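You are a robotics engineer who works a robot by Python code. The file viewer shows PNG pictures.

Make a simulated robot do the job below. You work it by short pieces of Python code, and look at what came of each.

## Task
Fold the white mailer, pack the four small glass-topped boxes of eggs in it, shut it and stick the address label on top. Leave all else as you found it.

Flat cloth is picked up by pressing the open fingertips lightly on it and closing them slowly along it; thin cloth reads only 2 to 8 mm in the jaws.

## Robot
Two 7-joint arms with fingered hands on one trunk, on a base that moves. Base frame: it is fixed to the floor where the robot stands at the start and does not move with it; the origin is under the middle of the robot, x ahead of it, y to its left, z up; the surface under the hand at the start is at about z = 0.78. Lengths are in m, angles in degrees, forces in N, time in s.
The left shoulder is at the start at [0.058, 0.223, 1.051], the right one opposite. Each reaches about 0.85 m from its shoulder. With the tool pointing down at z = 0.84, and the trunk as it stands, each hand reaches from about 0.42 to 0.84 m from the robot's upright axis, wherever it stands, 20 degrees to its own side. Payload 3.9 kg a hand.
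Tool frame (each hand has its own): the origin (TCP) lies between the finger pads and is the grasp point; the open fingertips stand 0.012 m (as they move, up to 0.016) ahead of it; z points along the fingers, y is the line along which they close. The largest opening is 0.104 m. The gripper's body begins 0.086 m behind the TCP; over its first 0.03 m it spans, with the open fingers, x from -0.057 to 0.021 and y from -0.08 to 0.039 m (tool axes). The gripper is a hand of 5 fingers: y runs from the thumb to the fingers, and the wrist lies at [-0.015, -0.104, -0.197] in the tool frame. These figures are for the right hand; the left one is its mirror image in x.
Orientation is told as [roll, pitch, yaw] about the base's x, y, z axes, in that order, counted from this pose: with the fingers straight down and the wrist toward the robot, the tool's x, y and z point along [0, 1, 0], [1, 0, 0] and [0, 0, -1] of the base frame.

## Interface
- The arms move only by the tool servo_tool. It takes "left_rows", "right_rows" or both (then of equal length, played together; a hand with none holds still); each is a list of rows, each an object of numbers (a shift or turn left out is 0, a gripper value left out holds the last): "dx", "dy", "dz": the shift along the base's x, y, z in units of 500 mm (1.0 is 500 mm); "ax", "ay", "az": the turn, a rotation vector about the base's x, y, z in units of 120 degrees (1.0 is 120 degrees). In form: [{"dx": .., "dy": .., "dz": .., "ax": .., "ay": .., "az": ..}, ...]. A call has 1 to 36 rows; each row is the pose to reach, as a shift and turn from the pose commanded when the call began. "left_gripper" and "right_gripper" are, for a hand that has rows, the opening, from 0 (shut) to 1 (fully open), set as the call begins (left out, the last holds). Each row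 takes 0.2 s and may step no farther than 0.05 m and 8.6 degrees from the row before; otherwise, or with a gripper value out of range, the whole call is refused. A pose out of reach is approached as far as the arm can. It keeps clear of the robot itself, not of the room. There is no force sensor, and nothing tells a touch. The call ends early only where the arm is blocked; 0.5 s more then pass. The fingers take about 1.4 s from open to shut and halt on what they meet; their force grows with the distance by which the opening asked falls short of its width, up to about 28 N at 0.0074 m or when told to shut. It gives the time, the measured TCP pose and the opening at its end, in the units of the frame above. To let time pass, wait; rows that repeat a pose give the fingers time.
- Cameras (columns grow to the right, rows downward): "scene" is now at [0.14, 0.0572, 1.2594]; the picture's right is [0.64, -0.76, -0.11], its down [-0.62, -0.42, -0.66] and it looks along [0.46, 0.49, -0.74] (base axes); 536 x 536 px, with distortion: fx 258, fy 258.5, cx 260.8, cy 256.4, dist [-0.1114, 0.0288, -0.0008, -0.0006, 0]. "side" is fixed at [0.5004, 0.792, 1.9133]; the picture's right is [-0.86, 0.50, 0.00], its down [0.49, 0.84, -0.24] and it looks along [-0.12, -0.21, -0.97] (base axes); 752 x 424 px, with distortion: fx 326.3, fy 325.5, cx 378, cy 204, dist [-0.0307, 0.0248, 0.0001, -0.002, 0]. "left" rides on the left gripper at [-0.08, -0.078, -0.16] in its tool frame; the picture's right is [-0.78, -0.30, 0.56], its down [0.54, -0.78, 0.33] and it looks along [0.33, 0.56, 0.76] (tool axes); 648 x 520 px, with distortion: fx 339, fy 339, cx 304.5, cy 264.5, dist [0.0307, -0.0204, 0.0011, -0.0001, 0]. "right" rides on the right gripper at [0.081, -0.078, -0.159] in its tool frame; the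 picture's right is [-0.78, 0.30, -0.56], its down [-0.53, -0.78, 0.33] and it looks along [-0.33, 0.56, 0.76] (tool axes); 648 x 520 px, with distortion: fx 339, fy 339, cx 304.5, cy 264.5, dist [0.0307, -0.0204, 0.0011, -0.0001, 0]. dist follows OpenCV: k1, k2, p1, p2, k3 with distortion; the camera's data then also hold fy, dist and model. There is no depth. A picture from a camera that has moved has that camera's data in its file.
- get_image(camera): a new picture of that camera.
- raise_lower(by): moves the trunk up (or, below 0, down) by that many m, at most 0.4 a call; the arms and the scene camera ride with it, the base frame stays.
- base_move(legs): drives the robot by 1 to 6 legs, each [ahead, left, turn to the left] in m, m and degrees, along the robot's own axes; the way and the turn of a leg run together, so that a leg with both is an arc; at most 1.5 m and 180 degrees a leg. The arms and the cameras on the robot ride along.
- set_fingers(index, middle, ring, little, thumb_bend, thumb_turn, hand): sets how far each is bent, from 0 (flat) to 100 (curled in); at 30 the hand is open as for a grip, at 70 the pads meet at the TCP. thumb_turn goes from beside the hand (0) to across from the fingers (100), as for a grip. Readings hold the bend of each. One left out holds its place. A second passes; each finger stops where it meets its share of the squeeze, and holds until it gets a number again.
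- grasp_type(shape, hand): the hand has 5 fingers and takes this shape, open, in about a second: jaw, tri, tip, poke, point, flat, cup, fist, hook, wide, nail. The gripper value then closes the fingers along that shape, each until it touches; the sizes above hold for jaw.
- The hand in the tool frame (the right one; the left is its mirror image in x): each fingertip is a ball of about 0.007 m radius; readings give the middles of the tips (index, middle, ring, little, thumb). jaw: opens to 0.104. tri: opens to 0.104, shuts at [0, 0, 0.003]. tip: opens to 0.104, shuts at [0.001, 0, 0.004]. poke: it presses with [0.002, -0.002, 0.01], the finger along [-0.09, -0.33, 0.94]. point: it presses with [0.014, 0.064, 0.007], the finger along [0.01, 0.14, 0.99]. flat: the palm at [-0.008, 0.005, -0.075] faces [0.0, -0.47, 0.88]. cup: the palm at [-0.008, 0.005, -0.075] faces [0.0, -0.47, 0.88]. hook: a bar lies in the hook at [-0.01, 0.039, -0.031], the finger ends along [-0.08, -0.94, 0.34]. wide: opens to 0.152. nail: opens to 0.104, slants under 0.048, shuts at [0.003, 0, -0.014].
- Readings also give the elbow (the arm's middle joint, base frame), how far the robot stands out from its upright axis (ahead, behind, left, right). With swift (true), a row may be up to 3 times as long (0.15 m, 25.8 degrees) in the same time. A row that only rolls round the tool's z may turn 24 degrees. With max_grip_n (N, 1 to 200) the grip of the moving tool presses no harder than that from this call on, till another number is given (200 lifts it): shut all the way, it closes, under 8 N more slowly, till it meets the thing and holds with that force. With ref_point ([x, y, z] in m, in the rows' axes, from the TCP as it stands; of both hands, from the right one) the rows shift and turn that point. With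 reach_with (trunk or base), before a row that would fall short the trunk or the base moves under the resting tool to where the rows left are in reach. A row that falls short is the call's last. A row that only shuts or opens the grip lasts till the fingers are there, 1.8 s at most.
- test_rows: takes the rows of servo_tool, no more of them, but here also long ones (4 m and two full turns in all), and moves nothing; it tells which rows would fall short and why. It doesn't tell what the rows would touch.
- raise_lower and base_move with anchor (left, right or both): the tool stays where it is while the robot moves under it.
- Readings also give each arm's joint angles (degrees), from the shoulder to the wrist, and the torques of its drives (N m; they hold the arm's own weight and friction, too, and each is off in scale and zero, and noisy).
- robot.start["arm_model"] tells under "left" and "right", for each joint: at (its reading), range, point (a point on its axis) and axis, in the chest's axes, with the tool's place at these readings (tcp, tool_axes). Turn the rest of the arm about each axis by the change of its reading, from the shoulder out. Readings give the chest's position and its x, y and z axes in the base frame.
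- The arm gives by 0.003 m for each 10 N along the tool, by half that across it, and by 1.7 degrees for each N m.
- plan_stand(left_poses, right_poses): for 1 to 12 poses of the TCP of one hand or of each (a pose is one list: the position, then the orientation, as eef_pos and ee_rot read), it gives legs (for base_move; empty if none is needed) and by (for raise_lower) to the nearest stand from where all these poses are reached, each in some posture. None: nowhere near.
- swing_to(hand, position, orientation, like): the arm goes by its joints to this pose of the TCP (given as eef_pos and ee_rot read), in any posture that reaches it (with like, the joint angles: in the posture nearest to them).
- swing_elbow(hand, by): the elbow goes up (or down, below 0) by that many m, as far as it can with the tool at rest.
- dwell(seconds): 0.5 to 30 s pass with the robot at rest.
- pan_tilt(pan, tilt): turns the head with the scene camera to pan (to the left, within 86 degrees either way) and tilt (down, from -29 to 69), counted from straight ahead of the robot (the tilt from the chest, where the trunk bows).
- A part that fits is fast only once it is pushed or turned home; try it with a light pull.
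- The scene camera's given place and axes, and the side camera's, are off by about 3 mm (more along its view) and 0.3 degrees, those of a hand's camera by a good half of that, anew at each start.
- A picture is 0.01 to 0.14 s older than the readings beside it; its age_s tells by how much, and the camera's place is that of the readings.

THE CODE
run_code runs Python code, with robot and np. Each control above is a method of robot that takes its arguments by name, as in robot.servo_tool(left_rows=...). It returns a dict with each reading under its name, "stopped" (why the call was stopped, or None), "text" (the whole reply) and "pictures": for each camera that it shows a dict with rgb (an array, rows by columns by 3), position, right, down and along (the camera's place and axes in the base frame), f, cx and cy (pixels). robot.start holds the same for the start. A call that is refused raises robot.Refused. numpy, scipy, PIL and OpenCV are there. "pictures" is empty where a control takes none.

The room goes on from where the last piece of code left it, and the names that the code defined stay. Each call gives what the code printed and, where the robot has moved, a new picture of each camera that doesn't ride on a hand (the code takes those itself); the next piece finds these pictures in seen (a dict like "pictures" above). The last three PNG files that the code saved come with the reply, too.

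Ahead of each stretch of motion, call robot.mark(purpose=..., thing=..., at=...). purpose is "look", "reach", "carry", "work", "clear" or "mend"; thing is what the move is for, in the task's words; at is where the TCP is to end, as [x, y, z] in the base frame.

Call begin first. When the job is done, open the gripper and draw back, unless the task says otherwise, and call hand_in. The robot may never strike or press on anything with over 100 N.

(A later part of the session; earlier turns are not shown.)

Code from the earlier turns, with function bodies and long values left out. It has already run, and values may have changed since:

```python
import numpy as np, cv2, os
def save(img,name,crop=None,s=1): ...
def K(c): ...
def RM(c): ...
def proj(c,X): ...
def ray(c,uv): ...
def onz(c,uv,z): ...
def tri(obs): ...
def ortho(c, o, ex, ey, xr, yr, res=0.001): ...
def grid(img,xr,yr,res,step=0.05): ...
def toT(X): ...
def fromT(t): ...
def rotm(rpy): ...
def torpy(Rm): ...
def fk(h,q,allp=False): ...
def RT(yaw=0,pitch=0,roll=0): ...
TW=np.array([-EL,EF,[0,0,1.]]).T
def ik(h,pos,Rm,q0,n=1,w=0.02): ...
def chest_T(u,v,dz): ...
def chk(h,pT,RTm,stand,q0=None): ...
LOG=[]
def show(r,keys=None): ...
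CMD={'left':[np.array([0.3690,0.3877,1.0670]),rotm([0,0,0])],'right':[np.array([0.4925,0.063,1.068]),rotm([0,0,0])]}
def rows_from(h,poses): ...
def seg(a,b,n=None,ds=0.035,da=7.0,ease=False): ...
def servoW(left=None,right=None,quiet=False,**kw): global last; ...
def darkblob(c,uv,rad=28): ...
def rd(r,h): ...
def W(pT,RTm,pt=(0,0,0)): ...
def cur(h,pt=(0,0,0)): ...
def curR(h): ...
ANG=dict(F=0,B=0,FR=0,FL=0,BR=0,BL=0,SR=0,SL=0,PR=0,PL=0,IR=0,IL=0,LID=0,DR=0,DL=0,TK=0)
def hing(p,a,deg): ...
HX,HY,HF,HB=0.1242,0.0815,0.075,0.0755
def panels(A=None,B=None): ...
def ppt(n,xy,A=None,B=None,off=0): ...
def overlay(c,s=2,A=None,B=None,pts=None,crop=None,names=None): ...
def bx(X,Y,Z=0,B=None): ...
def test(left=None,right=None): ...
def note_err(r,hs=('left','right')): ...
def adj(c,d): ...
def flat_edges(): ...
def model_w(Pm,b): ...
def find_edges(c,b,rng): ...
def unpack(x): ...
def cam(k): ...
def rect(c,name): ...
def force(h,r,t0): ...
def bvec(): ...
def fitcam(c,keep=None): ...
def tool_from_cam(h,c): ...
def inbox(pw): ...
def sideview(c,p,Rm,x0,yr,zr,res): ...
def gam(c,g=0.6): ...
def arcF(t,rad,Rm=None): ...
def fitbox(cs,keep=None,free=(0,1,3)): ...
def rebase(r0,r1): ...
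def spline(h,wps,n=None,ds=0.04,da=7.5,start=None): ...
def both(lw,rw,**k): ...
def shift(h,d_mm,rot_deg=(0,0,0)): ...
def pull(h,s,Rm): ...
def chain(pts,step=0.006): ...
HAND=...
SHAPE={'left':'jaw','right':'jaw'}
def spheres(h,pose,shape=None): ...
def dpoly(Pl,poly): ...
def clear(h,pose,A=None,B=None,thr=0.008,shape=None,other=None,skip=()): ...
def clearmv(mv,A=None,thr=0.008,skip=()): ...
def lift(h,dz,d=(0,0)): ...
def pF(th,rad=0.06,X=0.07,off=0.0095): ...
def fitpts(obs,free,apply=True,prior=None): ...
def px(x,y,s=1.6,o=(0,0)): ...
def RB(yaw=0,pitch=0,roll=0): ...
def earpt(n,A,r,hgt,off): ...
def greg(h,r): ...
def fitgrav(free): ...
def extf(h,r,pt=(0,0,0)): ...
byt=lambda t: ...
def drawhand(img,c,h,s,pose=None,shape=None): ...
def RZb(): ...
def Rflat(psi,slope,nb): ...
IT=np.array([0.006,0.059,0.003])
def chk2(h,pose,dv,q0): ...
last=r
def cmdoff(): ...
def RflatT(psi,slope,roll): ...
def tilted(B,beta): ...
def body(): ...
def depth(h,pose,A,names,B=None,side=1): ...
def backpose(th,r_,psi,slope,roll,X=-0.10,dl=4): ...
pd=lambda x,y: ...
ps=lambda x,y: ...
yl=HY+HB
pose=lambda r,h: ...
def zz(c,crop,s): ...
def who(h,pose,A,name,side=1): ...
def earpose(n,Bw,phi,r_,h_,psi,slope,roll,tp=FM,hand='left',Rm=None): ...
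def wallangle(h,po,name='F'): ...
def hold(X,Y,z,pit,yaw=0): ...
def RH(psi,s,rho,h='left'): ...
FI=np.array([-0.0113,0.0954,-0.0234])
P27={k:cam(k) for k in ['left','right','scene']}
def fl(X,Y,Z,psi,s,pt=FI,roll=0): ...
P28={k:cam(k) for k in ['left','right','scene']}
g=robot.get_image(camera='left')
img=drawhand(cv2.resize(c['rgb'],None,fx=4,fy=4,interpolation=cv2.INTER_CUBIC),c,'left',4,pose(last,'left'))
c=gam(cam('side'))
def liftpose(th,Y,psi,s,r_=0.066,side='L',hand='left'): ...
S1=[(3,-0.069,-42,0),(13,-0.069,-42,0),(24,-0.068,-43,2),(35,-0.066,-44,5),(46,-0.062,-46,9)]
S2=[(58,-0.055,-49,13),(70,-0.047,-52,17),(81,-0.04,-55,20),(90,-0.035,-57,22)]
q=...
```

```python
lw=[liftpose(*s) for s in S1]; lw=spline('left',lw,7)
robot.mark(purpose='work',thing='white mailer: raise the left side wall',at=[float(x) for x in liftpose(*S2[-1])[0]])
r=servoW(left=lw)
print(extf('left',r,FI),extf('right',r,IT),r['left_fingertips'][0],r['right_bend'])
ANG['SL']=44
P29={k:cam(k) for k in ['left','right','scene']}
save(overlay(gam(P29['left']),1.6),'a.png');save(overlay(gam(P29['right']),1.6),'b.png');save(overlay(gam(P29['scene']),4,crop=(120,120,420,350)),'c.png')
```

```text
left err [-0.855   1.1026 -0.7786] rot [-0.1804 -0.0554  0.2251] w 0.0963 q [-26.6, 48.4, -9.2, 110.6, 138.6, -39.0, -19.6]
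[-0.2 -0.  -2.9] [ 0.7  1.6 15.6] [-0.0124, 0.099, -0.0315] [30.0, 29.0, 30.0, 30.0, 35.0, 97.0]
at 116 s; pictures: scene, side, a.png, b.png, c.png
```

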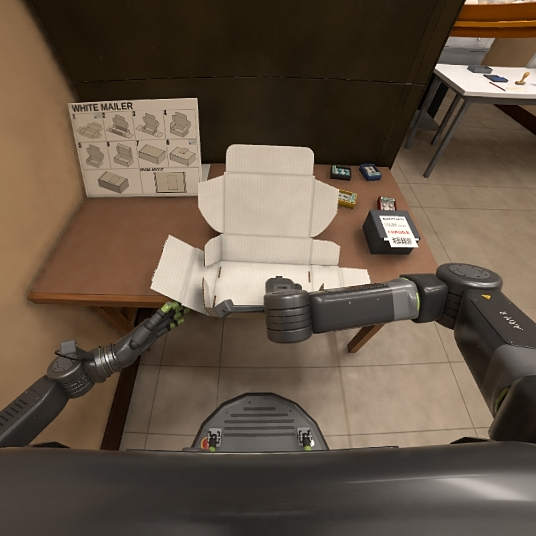

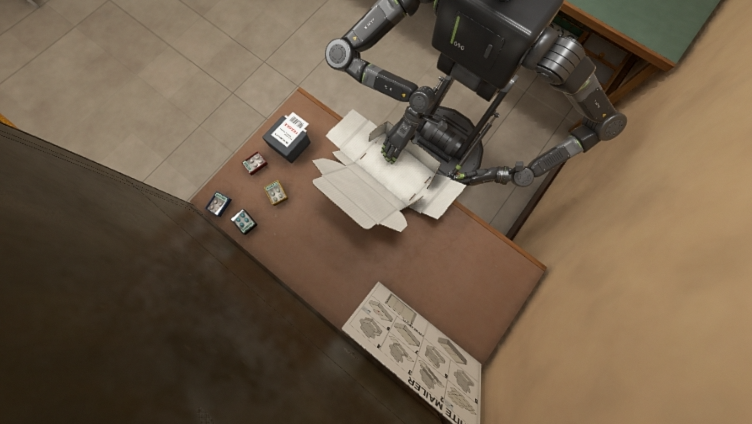

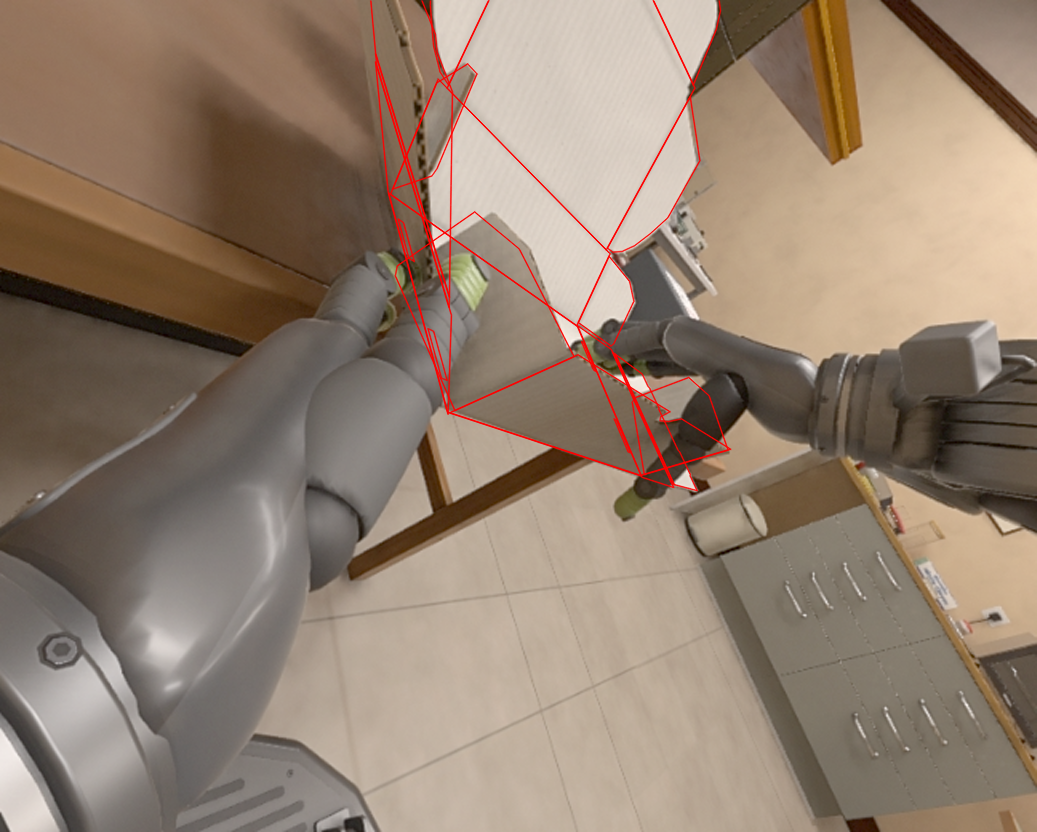

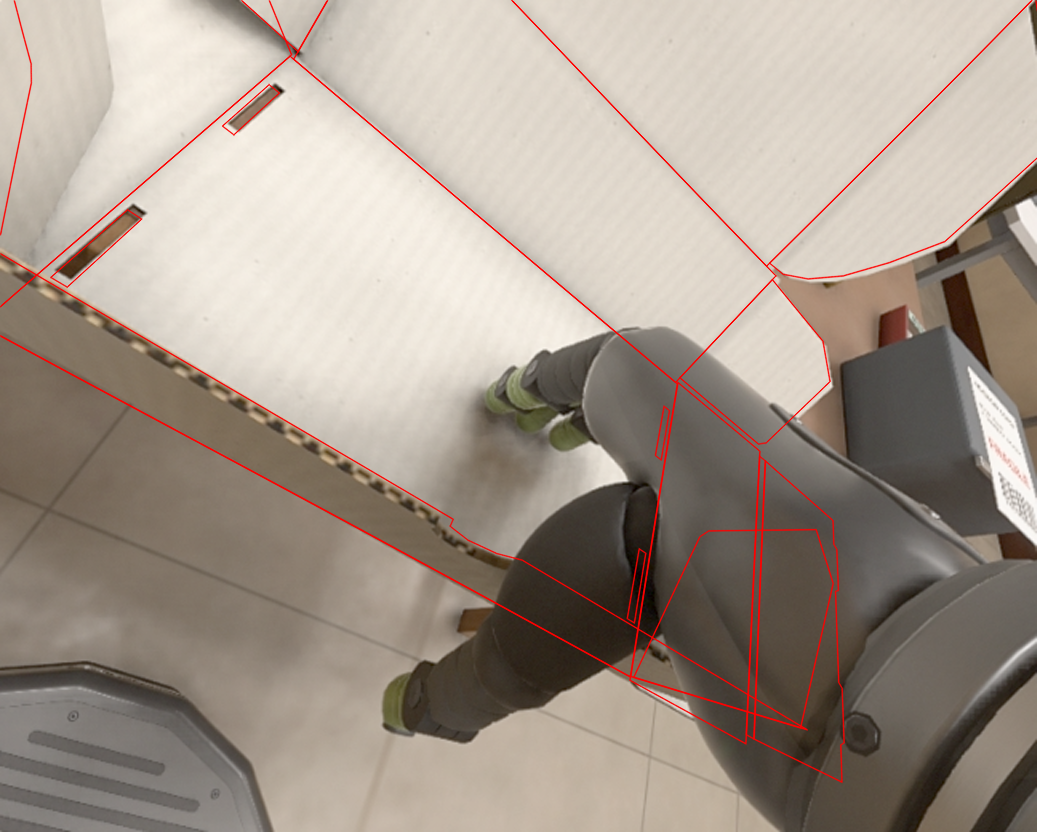

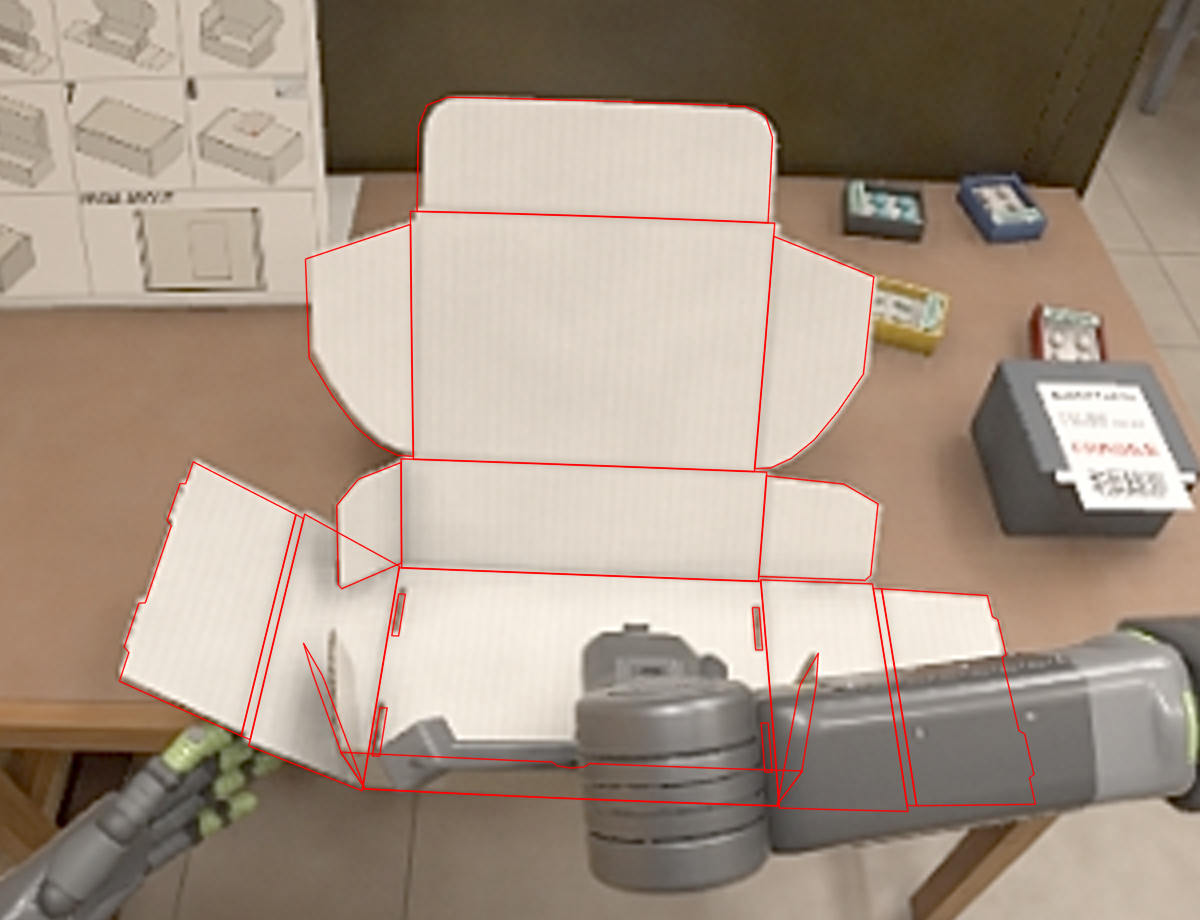

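```python
def jawmodel(w):
    "approximate jaw at opening w (m)"
    d=(0.104-w)/2; M={}
    for n,S in HAND['jaw'].items():
        S=S.copy()
        if n in('index','middle','ring','little'):
            t=np.clip((S[:,2]-S[-1,2])/(S[0,2]-S[-1,2]),0,1); S[:,1]-=d*t**1.15*(0.9 if n=='little' else 1)
        if n=='thumb':
            t=np.clip((S[:,2]+0.097)/0.099,0,1); S[:,1]+=d*t**1.3
        M[n]=S
    key='jaw%03d'%round(w*1000); HAND[key]=M; return key
def tb(w): return np.array([0,-0.0075-w/2,0.0025])
def wallfrom(po,key,A,h='left'):
    "least back-wall angle that clears the fingers from behind"
    S=np.vstack([v for n,v in spheres(h,po,key).items() if n in('index','middle','ring','little')])
    d='DL' if h=='left' else 'DR'
    for Bw in np.arange(45,100,0.5):
        pn=panels(dict(A,B=Bw)); ok=True
        for m in('B','LID',d):
            T,poly=pn[m]; Pl=(S[:,:3]-T[:3,3])@T[:3,:3]; Pz=Pl.copy();Pz[:,2]=-0.001
            e=dpoly(Pz,poly)+0.001; k=e<S[:,3]
            if k.any() and (Pl[k,2]+0.0022+np.sqrt(S[k,3]**2-e[k]**2)).max()>0: ok=False
        if ok: return Bw
def p1pose(SL,tot,rr,Y,w,psi,s,rho):
    A=dict(ANG,SL=SL,PL=tot*0.56,IL=tot*0.44,FL=92,BL=90,F=85)
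    p=ppt('IL',(-0.2075-rr,Y),A,off=-0.0102); return W(p,RH(psi,s,rho),tb(w)),A
q=last['left_joint angles']
for st in [(35,0,0.05,0.05,0.104,-92,8,0),(55,0,0.05,0.052,0.104,-94,8,-8),(72,0,0.05,0.054,0.104,-96,6,-16),(84,0,0.05,0.054,0.104,-98,5,-20),(86,0,0.05,0.05,0.06,-98,5,-20),(88,0,0.05,0.048,0.035,-98,5,-20),(90,20,0.05,0.046,0.035,-97,4,-20),(90,40,0.05,0.044,0.035,-95,3,-20),(90,60,0.048,0.044,0.035,-93,2,-20),(90,82,0.046,0.044,0.035,-92,2,-20)]:
    po,A=p1pose(*st); key=jawmodel(st[4]); Bw=wallfrom(po,key,A); A['B']=max(Bw,50)
    q,ep,er,el=chk2('left',po,0,q)
    print(st[:2],'B',Bw,np.round(inbox(po[0]+po[1]@tb(st[4])),3),np.round(inbox(po[0]+po[1]@np.array([-0.006,0.007+st[4]/2,0.003])),3),np.round(q),clear('left',po,A,shape=key,thr=0.006))
```

```text
(35, 0) B 45.0 [-0.239  0.05   0.068] [-0.234  0.168  0.074] [ 27.  23.   4.  61. 103. -71.  -5.] {'thumb-IL': 0}
(55, 0) B 45.0 [-0.209  0.052  0.103] [-0.202  0.17   0.093] [ 26.  26.  -3.  71. 100. -67.  12.] {'thumb-IL': 1}
(72, 0) B 46.0 [-0.175  0.054  0.124] [-0.165  0.169  0.097] [ 28.  27. -10.  76.  98. -64.  26.] {'thumb-IL': 1}
(84, 0) B 51.0 [-0.148  0.054  0.132] [-0.135  0.167  0.097] [ 29.  27. -14.  77.  97. -63.  32.] {'thumb-IL': 1, 'index-DL': 1}
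(86, 0) B 72.0 [-0.144  0.05   0.132] [-0.135  0.122  0.112] [ 25.  29. -13.  85.  97. -61.  36.] {'thumb-IL': 1, 'index-DL': 2, 'middle-DL': 1, 'ring-DL': 2}
(88, 0) B 89.0 [-0.139  0.048  0.133] [-0.133  0.096  0.122] [ 23.  30. -13.  89.  97. -60.  38.] {'thumb-IL': 1, 'thumb-DL': 3, 'middle-IL': 5, 'middle-DL': 5, 'ring-IL': 6, 'ring-DL': 1}
(90, 20) B 93.5 [-0.116  0.046  0.134] [-0.11   0.094  0.122] [ 22.  29. -15.  92.  94. -57.  41.] {'thumb-IL': 1, 'thumb-DL': -10, 'middle-IL': 3, 'ring-LID': 1, 'ring-SL': 6, 'ring-PL': 4, 'ring-IL': -1, 'ring-DL': 1, 'little-SL': 4, 'little-PL': 4, 'little-DL': 3}
(90, 40) B 99.5 [-0.098  0.044  0.128] [-0.094  0.092  0.116] [ 20.  27. -16.  94.  92. -53.  43.] {'thumb-LID': 0, 'thumb-IL': 1, 'thumb-DL': -14, 'little-B': 0, 'little-LID': 3, 'little-BL': 2, 'little-SL': -8, 'little-PL': 0, 'little-IL': 5, 'little-DL': 4}
Traceback (most recent call last):
  File "code82", line 30, in <module>
    po,A=p1pose(*st); key=jawmodel(st[4]); Bw=wallfrom(po,key,A); A['B']=max(Bw,50)
                                                                         ~~~^^^^^^^
TypeError: '>' not supported between instances of 'int' and 'NoneType'
at 116 s; pictures: none, as the robot has not moved
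```

```python
def backdepth(po,key,A,h='left'):
    best=(-1,None); pn=panels(A); d='DL' if h=='left' else 'DR'
    for n,S in spheres(h,po,key).items():
        if n not in('index','middle','ring','little'): continue
        for m in('B','LID',d):
            T,poly=pn[m]; Pl=(S[:,:3]-T[:3,3])@T[:3,:3]; Pz=Pl.copy();Pz[:,2]=-0.001
            e=dpoly(Pz,poly)+0.001; k=e<S[:,3]
            if k.any():
                v=(Pl[k,2]+0.0022+np.sqrt(S[k,3]**2-e[k]**2)).max()
                if v>best[0]: best=(v,n+'-'+m)
    return best
def p1(SL,tot,rr,Bw,w,psi,s,rho,dl=8):
    key=jawmodel(w); Y=0.09-w-0.005
    for it in range(4):
        po,A=p1pose(SL,tot,rr,Y,w,psi,s,rho); A.update(B=Bw,DL=dl); d,wh=backdepth(po,key,A)
        if d>-1: Y+=d
    po,_=p1pose(SL,tot,rr,Y,w,psi,s,rho)
    return po,A,key,wh
for w in [0.035,0.06]:
 for psi,s,rho in [(-90,0,0),(-90,-10,0),(-84,0,0),(-90,-10,-8)]:
  print('w',w,psi,s,rho)
  for SL,tot,rr,Bw in [(88,0,0.045,80),(90,30,0.042,83),(90,55,0.04,84),(90,80,0.038,85)]:
    po,A,key,wh=p1(SL,tot,rr,Bw,w,psi,s,rho)
    c={k:v for k,v in clear('left',po,A,shape=key,thr=0.003).items() if k!='thumb-IL' and k!=wh}
    print('  ',tot,wh,np.round(inbox(po[0]+po[1]@tb(w)),3),c)
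```

```text
w 0.035 -90 0 0
   0 index-DL [-0.139  0.056  0.128] {'middle-DL': 2}
   30 index-LID [-0.11   0.052  0.125] {'index-DL': 1, 'middle-LID': 1, 'middle-DL': 2, 'ring-LID': 2, 'ring-DL': 3}
   55 index-LID [-0.094  0.05   0.114] {'palm-DL': 1, 'index-DL': 2, 'middle-LID': 0, 'ring-LID': 2, 'little-B': 3}
   80 index-LID [-0.084  0.048  0.098] {'palm-DL': 0, 'index-DL': 2, 'middle-LID': 0, 'ring-B': 2, 'ring-LID': 2}
w 0.035 -90 -10 0
   0 index-DL [-0.139  0.056  0.128] {'middle-DL': 1}
   30 index-LID [-0.11   0.052  0.125] {'index-DL': 1, 'middle-LID': 1, 'ring-LID': 2}
   55 index-LID [-0.094  0.05   0.114] {'index-DL': 2, 'middle-LID': 0, 'ring-LID': 2}
   80 middle-LID [-0.084  0.048  0.098] {'wrist-table': -2, 'thumb-SL': 1, 'thumb-PL': -3, 'index-LID': 0, 'index-DL': 3, 'ring-B': 2, 'ring-LID': 2}
w 0.035 -84 0 0
   0 index-DL [-0.139  0.056  0.128] {'middle-DL': 2}
   30 index-DL [-0.11   0.053  0.125] {'index-LID': 0, 'middle-LID': 1, 'middle-DL': 1, 'ring-LID': 3, 'ring-DL': 2}
   55 index-LID [-0.094  0.05   0.114] {'index-DL': 0, 'middle-LID': 1, 'ring-LID': 2, 'little-B': 1, 'little-BL': 2}
   80 index-DL [-0.084  0.049  0.098] {'palm-DL': 3, 'index-LID': 0, 'middle-LID': 1, 'ring-B': 2, 'ring-LID': 3, 'little-B': 2}
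w 0.035 -90 -10 -8
   0 middle-DL [-0.139  0.057  0.128] {'index-DL': 2, 'ring-DL': 0}
   30 little-B [-0.11   0.055  0.125] {'middle-LID': 2, 'ring-LID': 1, 'little-BL': 1, 'little-DL': 3}
   55 little-B [-0.094  0.053  0.114] {'middle-LID': 1, 'ring-B': 1, 'ring-LID': 0}
   80 little-B [-0.084  0.05   0.098] {'thumb-SL': 1, 'thumb-PL': -3, 'middle-B': 2, 'middle-LID': 1, 'ring-B': 0}
w 0.06 -90 0 0
   0 index-DL [-0.139  0.031  0.128] {'middle-DL': 2}
   30 index-DL [-0.11   0.028  0.125] {'index-LID': 0, 'middle-LID': 1, 'middle-DL': 3, 'ring-LID': 3, 'ring-DL': 3}
   55 index-DL [-0.094  0.027  0.114] {'palm-DL': -1, 'index-LID': 0, 'middle-LID': 2}
   80 index-DL [-0.084  0.026  0.098] {'palm-DL': -1, 'index-LID': 0}
w 0.06 -90 -10 0
   0 index-DL [-0.139  0.031  0.128] {'middle-DL': 1}
   30 index-DL [-0.11   0.027  0.125] {'index-LID': 0, 'middle-LID': 1, 'ring-LID': 3}
   55 index-LID [-0.094  0.027  0.114] {'index-DL': 0, 'middle-LID': 2}
   80 index-DL [-0.084  0.026  0.098] {'wrist-table': -2, 'thumb-SL': 1, 'thumb-PL': -3, 'index-LID': 0}
w 0.06 -84 0 0
   0 index-DL [-0.139  0.033  0.128] {}
   30 index-DL [-0.11   0.031  0.125] {}
   55 index-DL [-0.094  0.032  0.114] {'palm-DL': 3}
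   80 index-DL [-0.084  0.031  0.098] {'palm-DL': 2}
w 0.06 -90 -10 -8
   0 middle-DL [-0.139  0.032  0.128] {'index-DL': 2, 'ring-DL': 0}
   30 little-B [-0.11   0.031  0.125] {'middle-LID': 3, 'ring-LID': 2, 'little-BL': 1}
   55 little-B [-0.094  0.029  0.114] {'index-LID': 3, 'index-DL': 3, 'middle-LID': 2, 'ring-B': 1, 'ring-LID': 1}
   80 little-B [-0.084  0.026  0.098] {'thumb-SL': 0, 'thumb-PL': -3, 'index-LID': 1, 'index-DL': 1, 'middle-B': 2, 'middle-LID': 2, 'ring-B': 2}
at 116 s; pictures: none, as the robot has not moved
```

```python
S2=[(57,-0.062,-47,11),(69,-0.055,-50,15),(80,-0.045,-54,19),(90,-0.038,-56,21)]
up=[liftpose(*s) for s in S2]
back=[liftpose(72,-0.035,-55,16),liftpose(50,-0.025,-52,10,0.07)]
st0=W(bx(-0.278,0.05,0.072),RH(-91,7,0),tb(0.104))
mid=[fl(-0.225,0.01,0.058,-48,8),fl(-0.285,0.10,0.075,-44,6)]
lw=up+back+spline('left',mid+[st0],7,start=back[-1])
q=last['left_joint angles']
for i,p in enumerate(lw):
    q,ep,er,el=chk2('left',p,0,q)
    sl=([s[0] for s in S2]+[72,50]+[48]*20)[i]
    print(np.round(inbox(p[0]+p[1]@FI),3),clear('left',p,dict(ANG,SL=sl,FL=90,BL=88),thr=0.006,other=CMD['right']),np.round(q),el)
print(clear('left',st0,dict(ANG,SL=40),shape='jaw',thr=0.03))
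rw=seg(CMD['right'],hold(0.02,-0.011,-0.001,-9),4)
print([wallangle('right',W(bx(0.018,-0.0084,0.01),RB(0,p,0),IT)) for p in (-1.7,-6.7)])
```

```text
[-0.168 -0.062  0.05 ] {'index-SL': -1, 'index-PL': 6} [-27.  28.   8. 114. 109. -58.   3.] [-0.72 -0.14  0.9 ]
[-0.157 -0.055  0.058] {'index-SL': -1} [-23.  28.   9. 117. 101. -62.  13.] [-0.72 -0.12  0.89]
[-0.145 -0.045  0.063] {'index-SL': -1, 'middle-SL': 4} [-18.  35.   3. 118. 100. -60.  20.] [-0.76 -0.09  0.9 ]
[-0.134 -0.038  0.066] {'index-FL': 0, 'index-SL': -1, 'index-PL': 6, 'middle-FL': 2, 'middle-SL': 1} [-15.  39.  -1. 118. 100. -58.  24.] [-0.77 -0.07  0.91]
[-0.154 -0.035  0.06 ] {'index-SL': -1} [-16.  33.   4. 112. 104. -64.  14.] [-0.75 -0.08  0.89]
[-0.176 -0.025  0.048] {'index-SL': -1, 'index-PL': 3, 'ring-table': -1, 'little-table': -6, 'thumb-IL': -5} [-15.  27.   8. 104. 109. -68.   4.] [-0.72 -0.09  0.88]
[-0.211 -0.001  0.055] {'little-table': -8} [-12.  27.  11. 100. 110. -70.   4.] [-0.72 -0.07  0.87]
[-0.24   0.026  0.062] {'little-table': -6} [ -7.  27.  13.  94. 111. -72.   4.] [-0.72 -0.05  0.87]
[-0.264  0.059  0.069] {'little-table': 1} [ -1.  28.  12.  88. 111. -73.   4.] [-0.73 -0.02  0.87]
[-0.282  0.093  0.074] {'little-table': 6} [  6.  28.  12.  81. 111. -74.   4.] [-0.73  0.02  0.87]
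[-0.293  0.128  0.079] {} [ 13.  28.  10.  74. 109. -75.   1.] [-0.72  0.05  0.88]
[-0.299  0.166  0.083] {} [ 20.  27.   8.  65. 107. -75.  -2.] [-0.72  0.09  0.89]
[-0.3    0.205  0.086] {} [ 29.  25.   6.  55. 105. -75.  -7.] [-0.71  0.13  0.9 ]
{'palm-table': 26, 'little-table': 27}
[np.float64(85.0), np.float64(86.5)]
at 116 s; pictures: none, as the robot has not moved
```

```python
back=[liftpose(74,-0.04,-55,18,0.07)]
st0=W(bx(-0.275,0.05,0.076),RH(-91,7,0),tb(0.104))
mid=[fl(-0.19,-0.04,0.076,-53,15),fl(-0.235,-0.02,0.082,-50,12),fl(-0.285,0.07,0.086,-45,8)]
lw=up+back+spline('left',mid+[st0],8,start=back[-1])
for i,p in enumerate(lw):
    sl=([s[0] for s in S2]+[74,57]+[48]*20)[i]
    print(np.round(inbox(p[0]+p[1]@FI),3),clear('left',p,dict(ANG,SL=sl,FL=90,BL=88),thr=0.008,other=CMD['right']))
```

```text
[-0.168 -0.062  0.05 ] {'index-SL': -1, 'index-PL': 6, 'thumb-IL': 8}
[-0.157 -0.055  0.058] {'index-SL': -1, 'index-PL': 6, 'middle-SL': 8, 'thumb-IL': 7}
[-0.145 -0.045  0.063] {'index-SL': -1, 'index-PL': 6, 'middle-SL': 4}
[-0.134 -0.038  0.066] {'index-FL': 0, 'index-SL': -1, 'index-PL': 6, 'middle-FL': 2, 'middle-SL': 1}
[-0.153 -0.04   0.065] {'index-SL': -1, 'index-PL': 3, 'index-IL': 8, 'middle-SL': 7}
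[-0.195 -0.038  0.077] {'index-IL': 7, 'thumb-IL': 5}
[-0.234 -0.02   0.082] {}
[-0.261  0.009  0.084] {}
[-0.278  0.049  0.085] {}
[-0.289  0.087  0.087] {}
[-0.296  0.125  0.089] {}
[-0.299  0.165  0.09 ] {}
[-0.297  0.205  0.09 ] {}
at 116 s; pictures: none, as the robot has not moved
```

```python
robot.mark(purpose='work',thing='white mailer: raise the left side wall, then go to its back corner',at=[float(x) for x in lw[-1][0]])
r=servoW(left=lw)
print(extf('left',r,FI),extf('right',r,IT))
if not r['stopped']:
    robot.mark(purpose='reach',thing='white mailer: left side wall and back wall',at=[float(x) for x in lw[-1][0]])
    r=robot.grasp_type(shape='jaw',hand='left'); LOG.append(r); last=r; SHAPE['left']='jaw'
    print(r['left_bend'],r['left_fingertips'],(np.array(r['left_eef_pos'])-CMD['left'][0])@TW*1000)
ANG.update(SL=50,FL=75,BL=72)
P30={k:cam(k) for k in ['left','right','scene']}
save(overlay(gam(P30['left']),1.6),'a.png');save(overlay(gam(P30['right']),1.6),'b.png');save(overlay(gam(P30['scene']),4,crop=(120,120,420,350)),'c.png')
```

```text
left err [1.4535 1.9496 0.1953] rot [-0.1053 -0.0943 -0.294 ] w 0.0963 q [30.3, 38.2, -20.6, 57.8, 132.1, -62.0, -12.4]
[0.5 0.5 0. ] [ 1.4  1.1 17.3]
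[30.0, 29.0, 26.0, 23.0, 32.0, 89.0] [[-0.0061, 0.0597, 0.0017], [0.011, 0.0604, 0.0031], [0.0281, 0.0656, -0.0014], [0.0446, 0.0609, -0.0227], [-0.0091, -0.0521, 0.004]] [ 1.3624  1.4479 -0.0047]
at 122 s; pictures: scene, side, a.png, b.png, c.png
```

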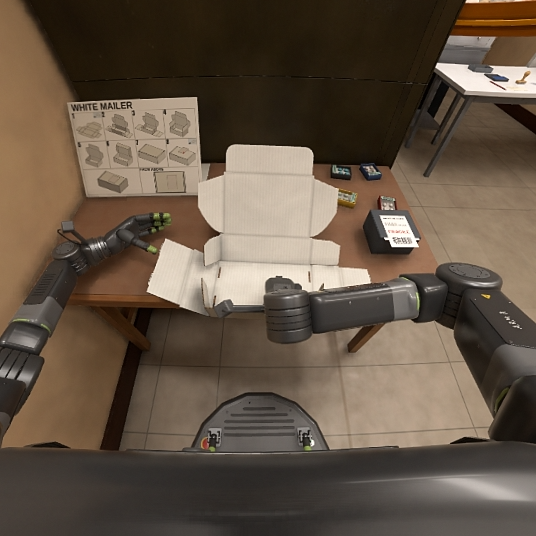

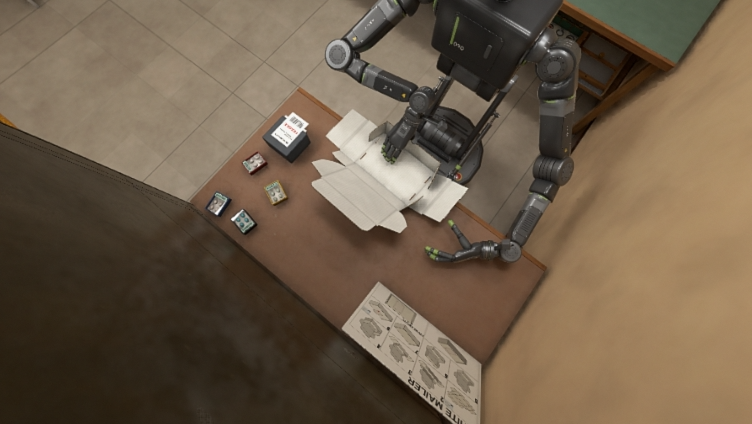

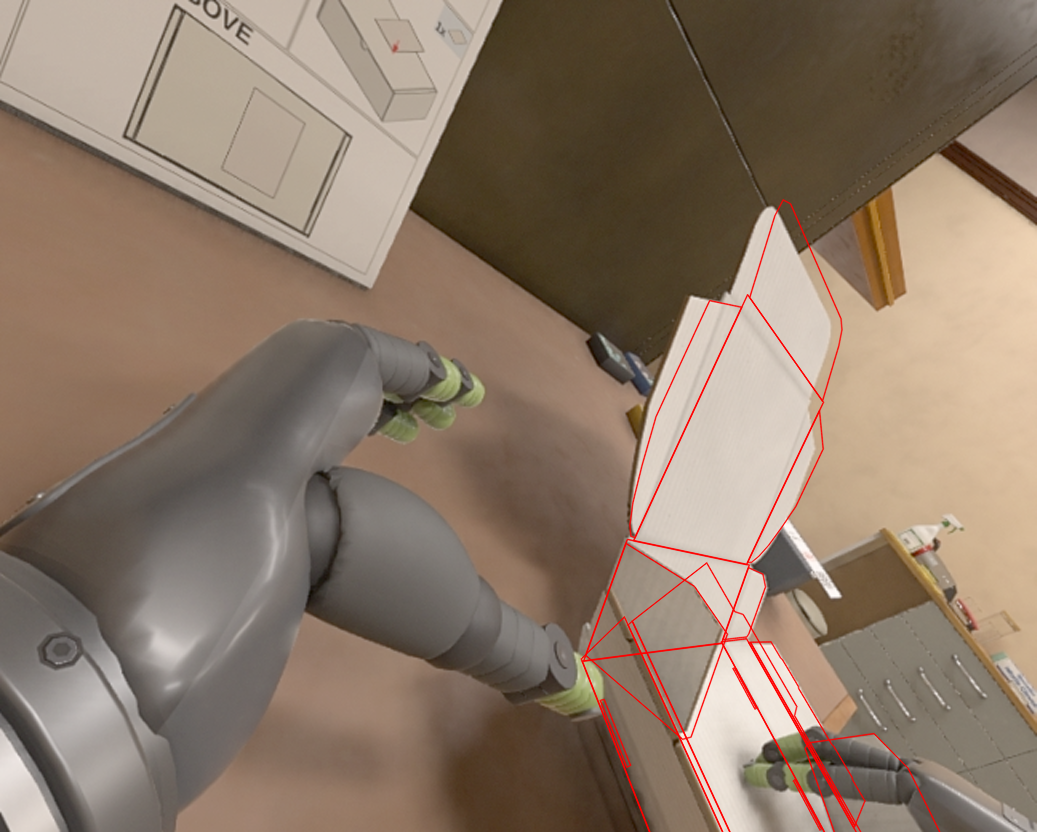

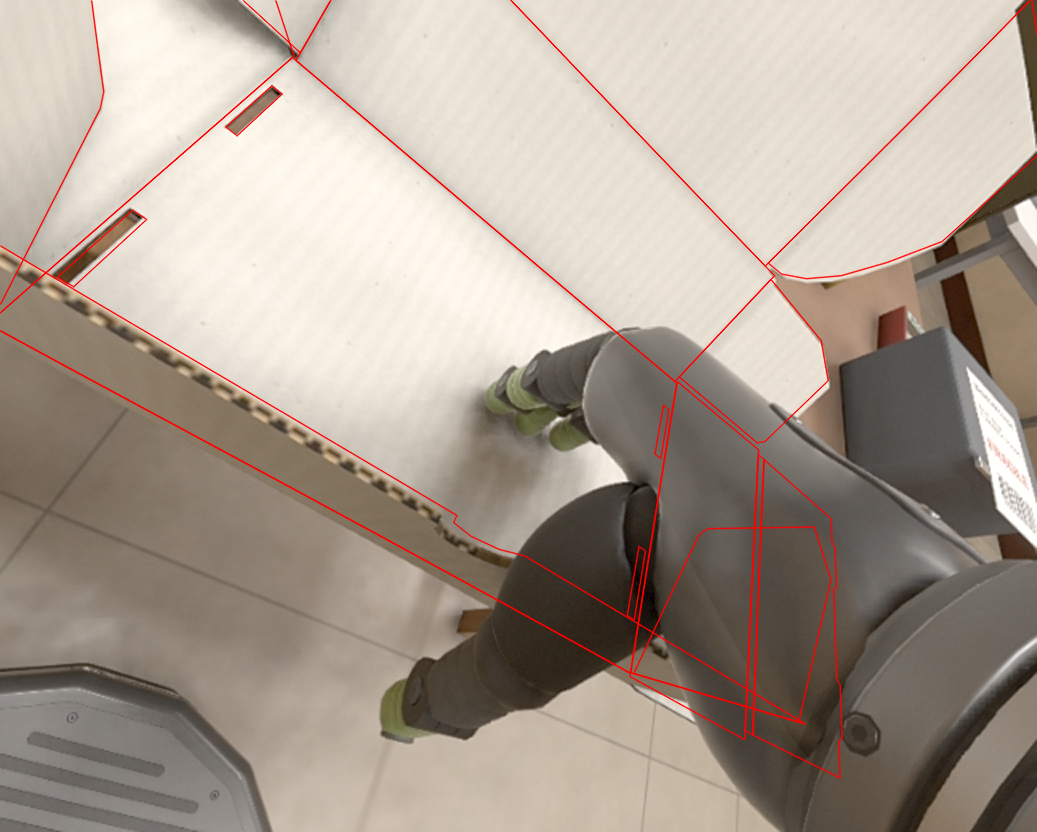

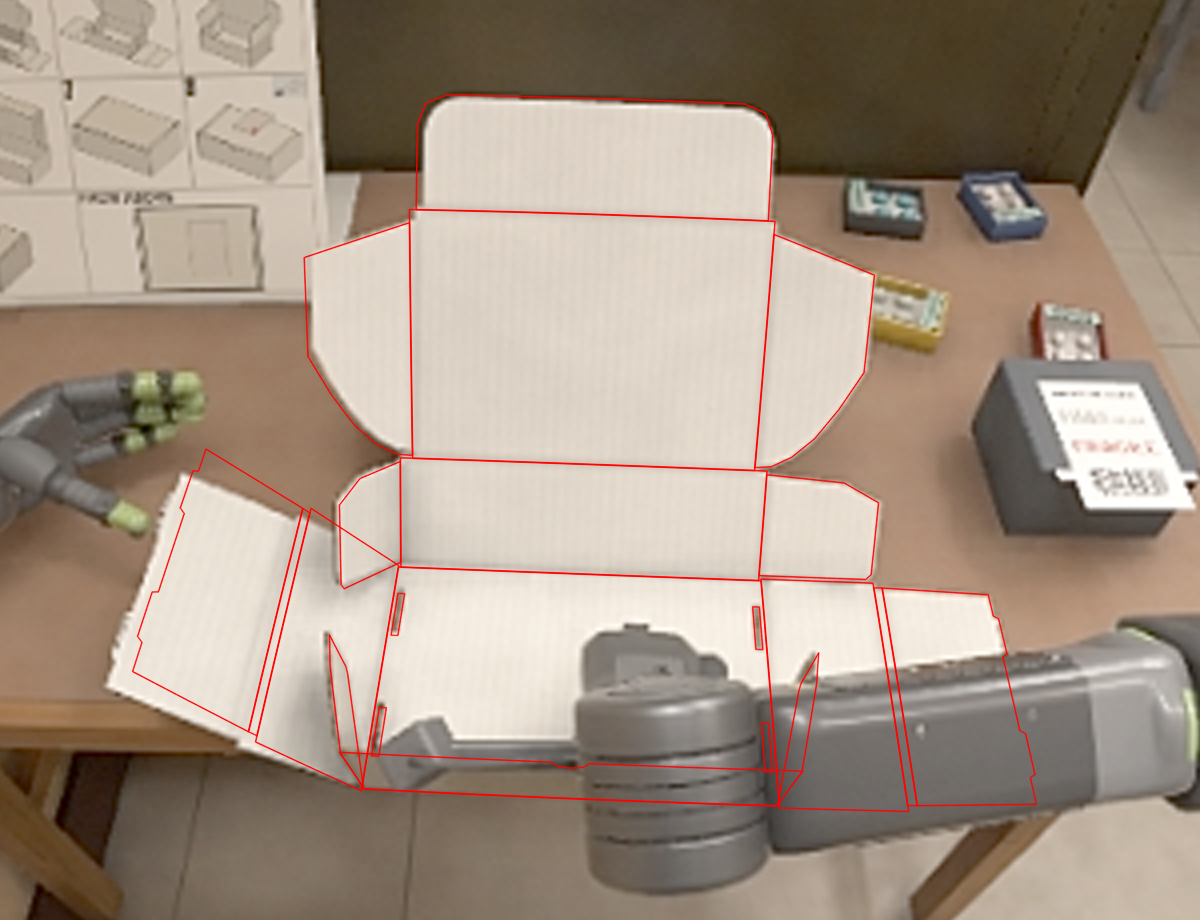

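```python
cl=P30['left']; cs=P30['scene']; sc=lambda x,y:px(x,y,4,(120,120))
fitpts([(cl,px(690,297),'DL',(-0.18,yl+0.13)),(cl,px(729,293),'LID',(-0.1142,yl+0.16)),(cl,px(812,402),'LID',(0.1142,yl+0.16)),(cl,px(628,541),'B',(-0.1225,yl)),(cs,sc(182,474),'IL',(-0.2815,0.0765)),(cs,sc(108,686),'IL',(-0.2815,-0.0765))],['B','LID','DL','SL'])
def sw(SL,r_,Y,psi,s,rho=0,w=0.104):
    return W(ppt('SL',(-HX-r_,Y),dict(ANG,SL=SL),off=-0.0105),RH(psi,s,rho),tb(w))
wp=[W(bx(-0.252,0.054,0.061),RH(-91,7,0),tb(0.104)),sw(38,0.114,0.057,-91,7),sw(54,0.097,0.060,-91,6),sw(70,0.084,0.060,-91,4),sw(83,0.080,0.058,-91,2),sw(86,0.094,0.036,-90,1),sw(87,0.110,0.014,-88,0)]
sls=[36,38,54,70,83,86,87]
for p,sl in zip(wp,sls):
    A=dict(ANG,SL=sl,FL=88,BL=88); Bw=wallfrom(p,'jaw',A); 
    print(sl,'B',Bw,np.round(inbox(p[0]+p[1]@tb(0.104)),3),clear('left',p,dict(A,B=max(Bw,ANG['B'])),thr=0.015))
```

```text
{'B': 52.1035, 'LID': -0.5881, 'DL': 10.01, 'SL': 39.4799} res [ 0.2 -1.1  0.9 -0.6 -0.8 -1.9  0.3 -0.8 -0.  -0.8 -0.1  0.8]
36 B 45.0 [-0.252  0.054  0.061] {}
38 B 45.0 [-0.22   0.057  0.062] {'thumb-IL': 1}
54 B 45.0 [-0.19   0.06   0.072] {'thumb-SL': 13, 'thumb-PL': 8, 'thumb-IL': 1}
70 B 45.0 [-0.163  0.06   0.075] {'thumb-SL': 3, 'thumb-PL': 1, 'thumb-IL': 1}
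83 B 46.0 [-0.144  0.058  0.078] {'thumb-BL': 10, 'thumb-SL': 1, 'thumb-PL': 1, 'thumb-IL': 2, 'index-DL': 13}
86 B 58.5 [-0.141  0.036  0.093] {'thumb-BL': 10, 'thumb-SL': 10, 'thumb-PL': 6, 'thumb-IL': 1, 'index-DL': 1, 'middle-DL': 14}
87 B 71.5 [-0.14   0.014  0.109] {'thumb-IL': 1, 'index-DL': 1, 'middle-DL': 13}
at 122 s; pictures: none, as the robot has not moved
```

```python
wp[-1]=sw(87,0.114,0.013,-87,0)
lw=spline('left',wp,11)
robot.mark(purpose='work',thing='white mailer: stand the left side wall and the back wall up',at=[float(x) for x in lw[-1][0]])
r=servoW(left=lw,left_gripper=1.0)
print(extf('left',r),extf('right',r,IT),r['left_bend'],r['left_fingertips'])
ANG.update(SL=87,FL=88,BL=88,B=73)
P31={k:cam(k) for k in ['left','right','scene']}
save(overlay(gam(P31['left']),1.6),'a.png');save(overlay(gam(P31['right']),1.6),'b.png');save(overlay(gam(P31['scene']),4,crop=(120,120,420,350)),'c.png')
```

```text
left err [-0.5636  0.2027  0.6058] rot [ 0.0017 -0.1     0.0059] w 0.1013 q [15.8, 36.0, -22.4, 89.9, 129.2, -34.9, -1.5]
[-0.8  0.8 -1.1] [ 0.2  1.6 15.4] [31.0, 30.0, 30.0, 30.0, 33.0, 97.0] [[-0.0061, 0.0592, 0.0034], [0.0111, 0.0581, 0.0039], [0.0263, 0.0599, 0.0003], [0.0426, 0.0573, -0.0195], [0.0001, -0.0595, 0.0008]]
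at 126 s; pictures: scene, side, a.png, b.png, c.png
```

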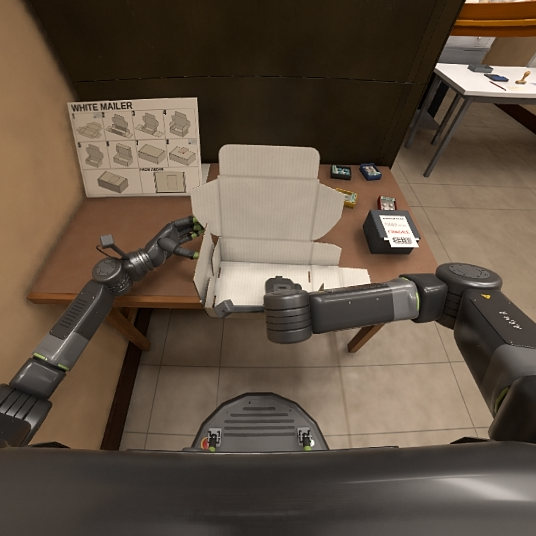

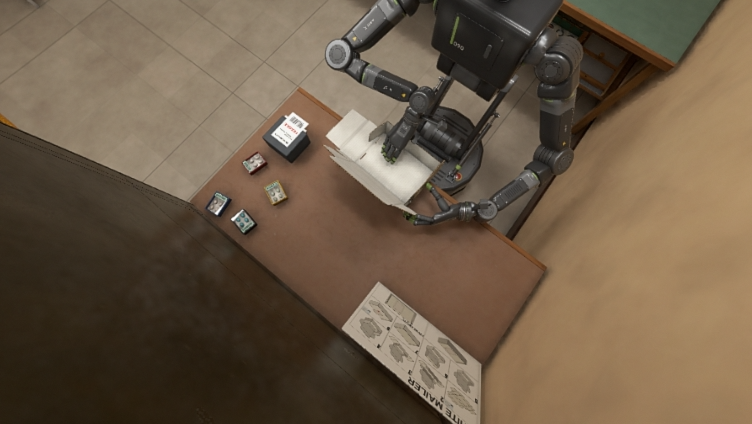

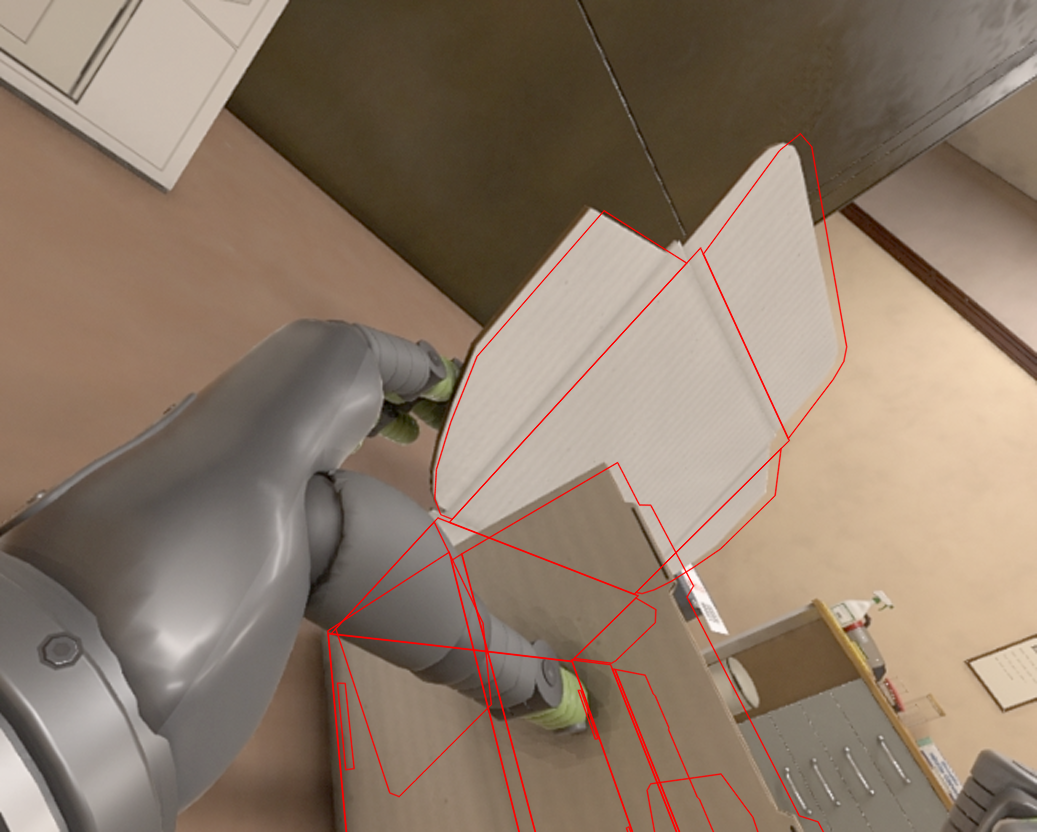

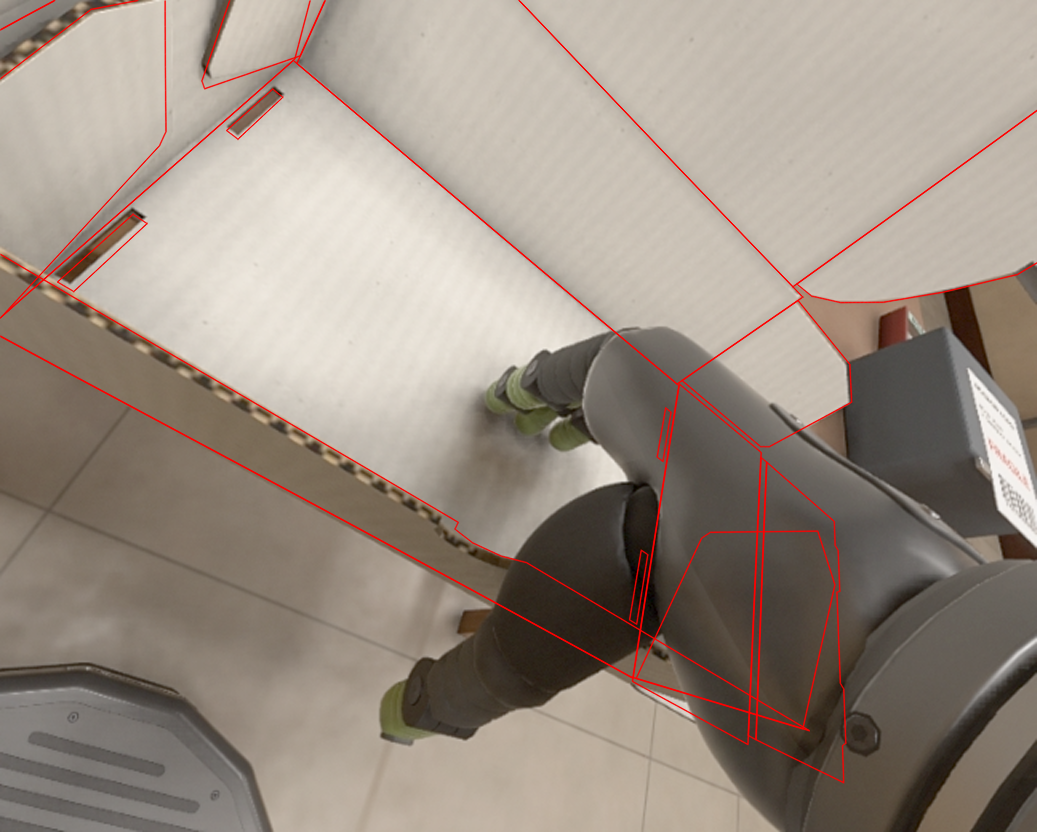

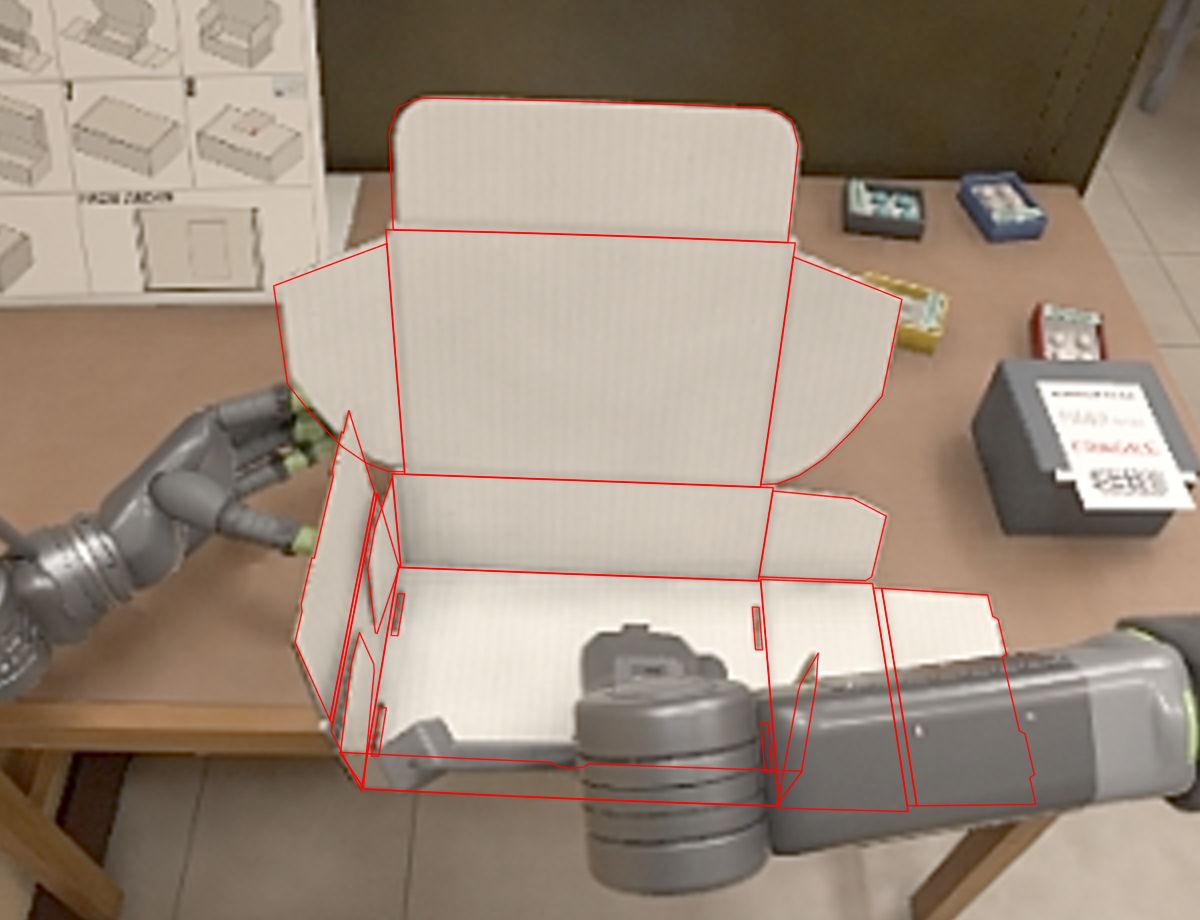

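```python
ANG.update(LID=1)
w=0.05; wp=[]
for SL,tot,rr,Bw,psi,s in [(87,0,0.044,83,-86,-1),(90,6,0.049,84,-85,-2),(90,22,0.048,86,-85,-3),(90,40,0.046,87,-84,-3),(90,60,0.044,87,-83,-3),(90,80,0.042,87,-82,-2)]:
    po,A,key,wh=p1(SL,tot,rr,Bw,w,psi,s,0,dl=11); wp.append(po)
    print(tot,wh,np.round(inbox(po[0]+po[1]@tb(w)),3),np.round(inbox(po[0]),3),clear('left',po,A,shape=key,thr=0.003,other=CMD['right']))
print(np.round(inbox(CMD['left'][0]),3))
lw=seg(CMD['left'],wp[0],4)+spline('left',wp[1:4],5,start=wp[0])
robot.mark(purpose='work',thing='white mailer: roll the left inner wall over the ears',at=[float(x) for x in wp[-1][0]])
r=servoW(left=lw,left_gripper=w/0.104)
print(extf('left',r),extf('right',r,IT),r['left_bend'],r['left_fingertips'])
ANG.update(SL=90,FL=90,BL=90,B=86,PL=22,IL=18)
P32={k:cam(k) for k in ['left','right','scene']}
save(overlay(gam(P32['left']),1.6),'a.png');save(overlay(gam(P32['right']),1.6),'b.png');save(overlay(gam(P32['scene']),4,crop=(120,120,420,350)),'c.png')
```

```text
0 index-DL [-0.141  0.036  0.127] [-0.146  0.068  0.127] {'thumb-IL': 1, 'index-DL': 0, 'middle-DL': 2}
6 index-DL [-0.129  0.036  0.133] [-0.134  0.068  0.133] {'thumb-IL': 1, 'index-DL': 0, 'middle-DL': 1}
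22 index-DL [-0.114  0.034  0.131] [-0.12   0.066  0.131] {'thumb-IL': 1, 'index-LID': 1, 'index-DL': 0, 'middle-LID': 1, 'middle-DL': 1}
40 index-LID [-0.1    0.033  0.125] [-0.106  0.065  0.125] {'thumb-IL': 1, 'index-LID': 0, 'index-DL': 0, 'middle-LID': 2}
60 index-DL [-0.088  0.035  0.113] [-0.094  0.067  0.113] {'palm-DL': 1, 'thumb-IL': 0, 'index-LID': 0, 'index-DL': 0}
80 index-DL [-0.081  0.036  0.099] [-0.088  0.068  0.099] {'palm-DL': 2, 'thumb-PL': 3, 'thumb-IL': 0, 'index-LID': 0, 'index-DL': 0}
[-0.146  0.072  0.113]
left err [-2.5248  4.1335  0.374 ] rot [0.2992 0.0217 0.3059] w 0.0244 q [14.1, 33.4, -25.3, 95.5, 128.0, -25.4, -0.6]
[-4.4  4.9  2. ] [ 1.3  1.3 15.5] [54.0, 61.0, 51.0, 61.0, 63.0, 100.0] [[-0.0049, 0.0274, 0.0027], [0.0106, 0.018, 0.0051], [0.0267, 0.0324, -0.0007], [0.0423, 0.0208, -0.0121], [-0.0017, -0.0052, 0.0]]
at 130 s; pictures: scene, side, a.png, b.png, c.png
```

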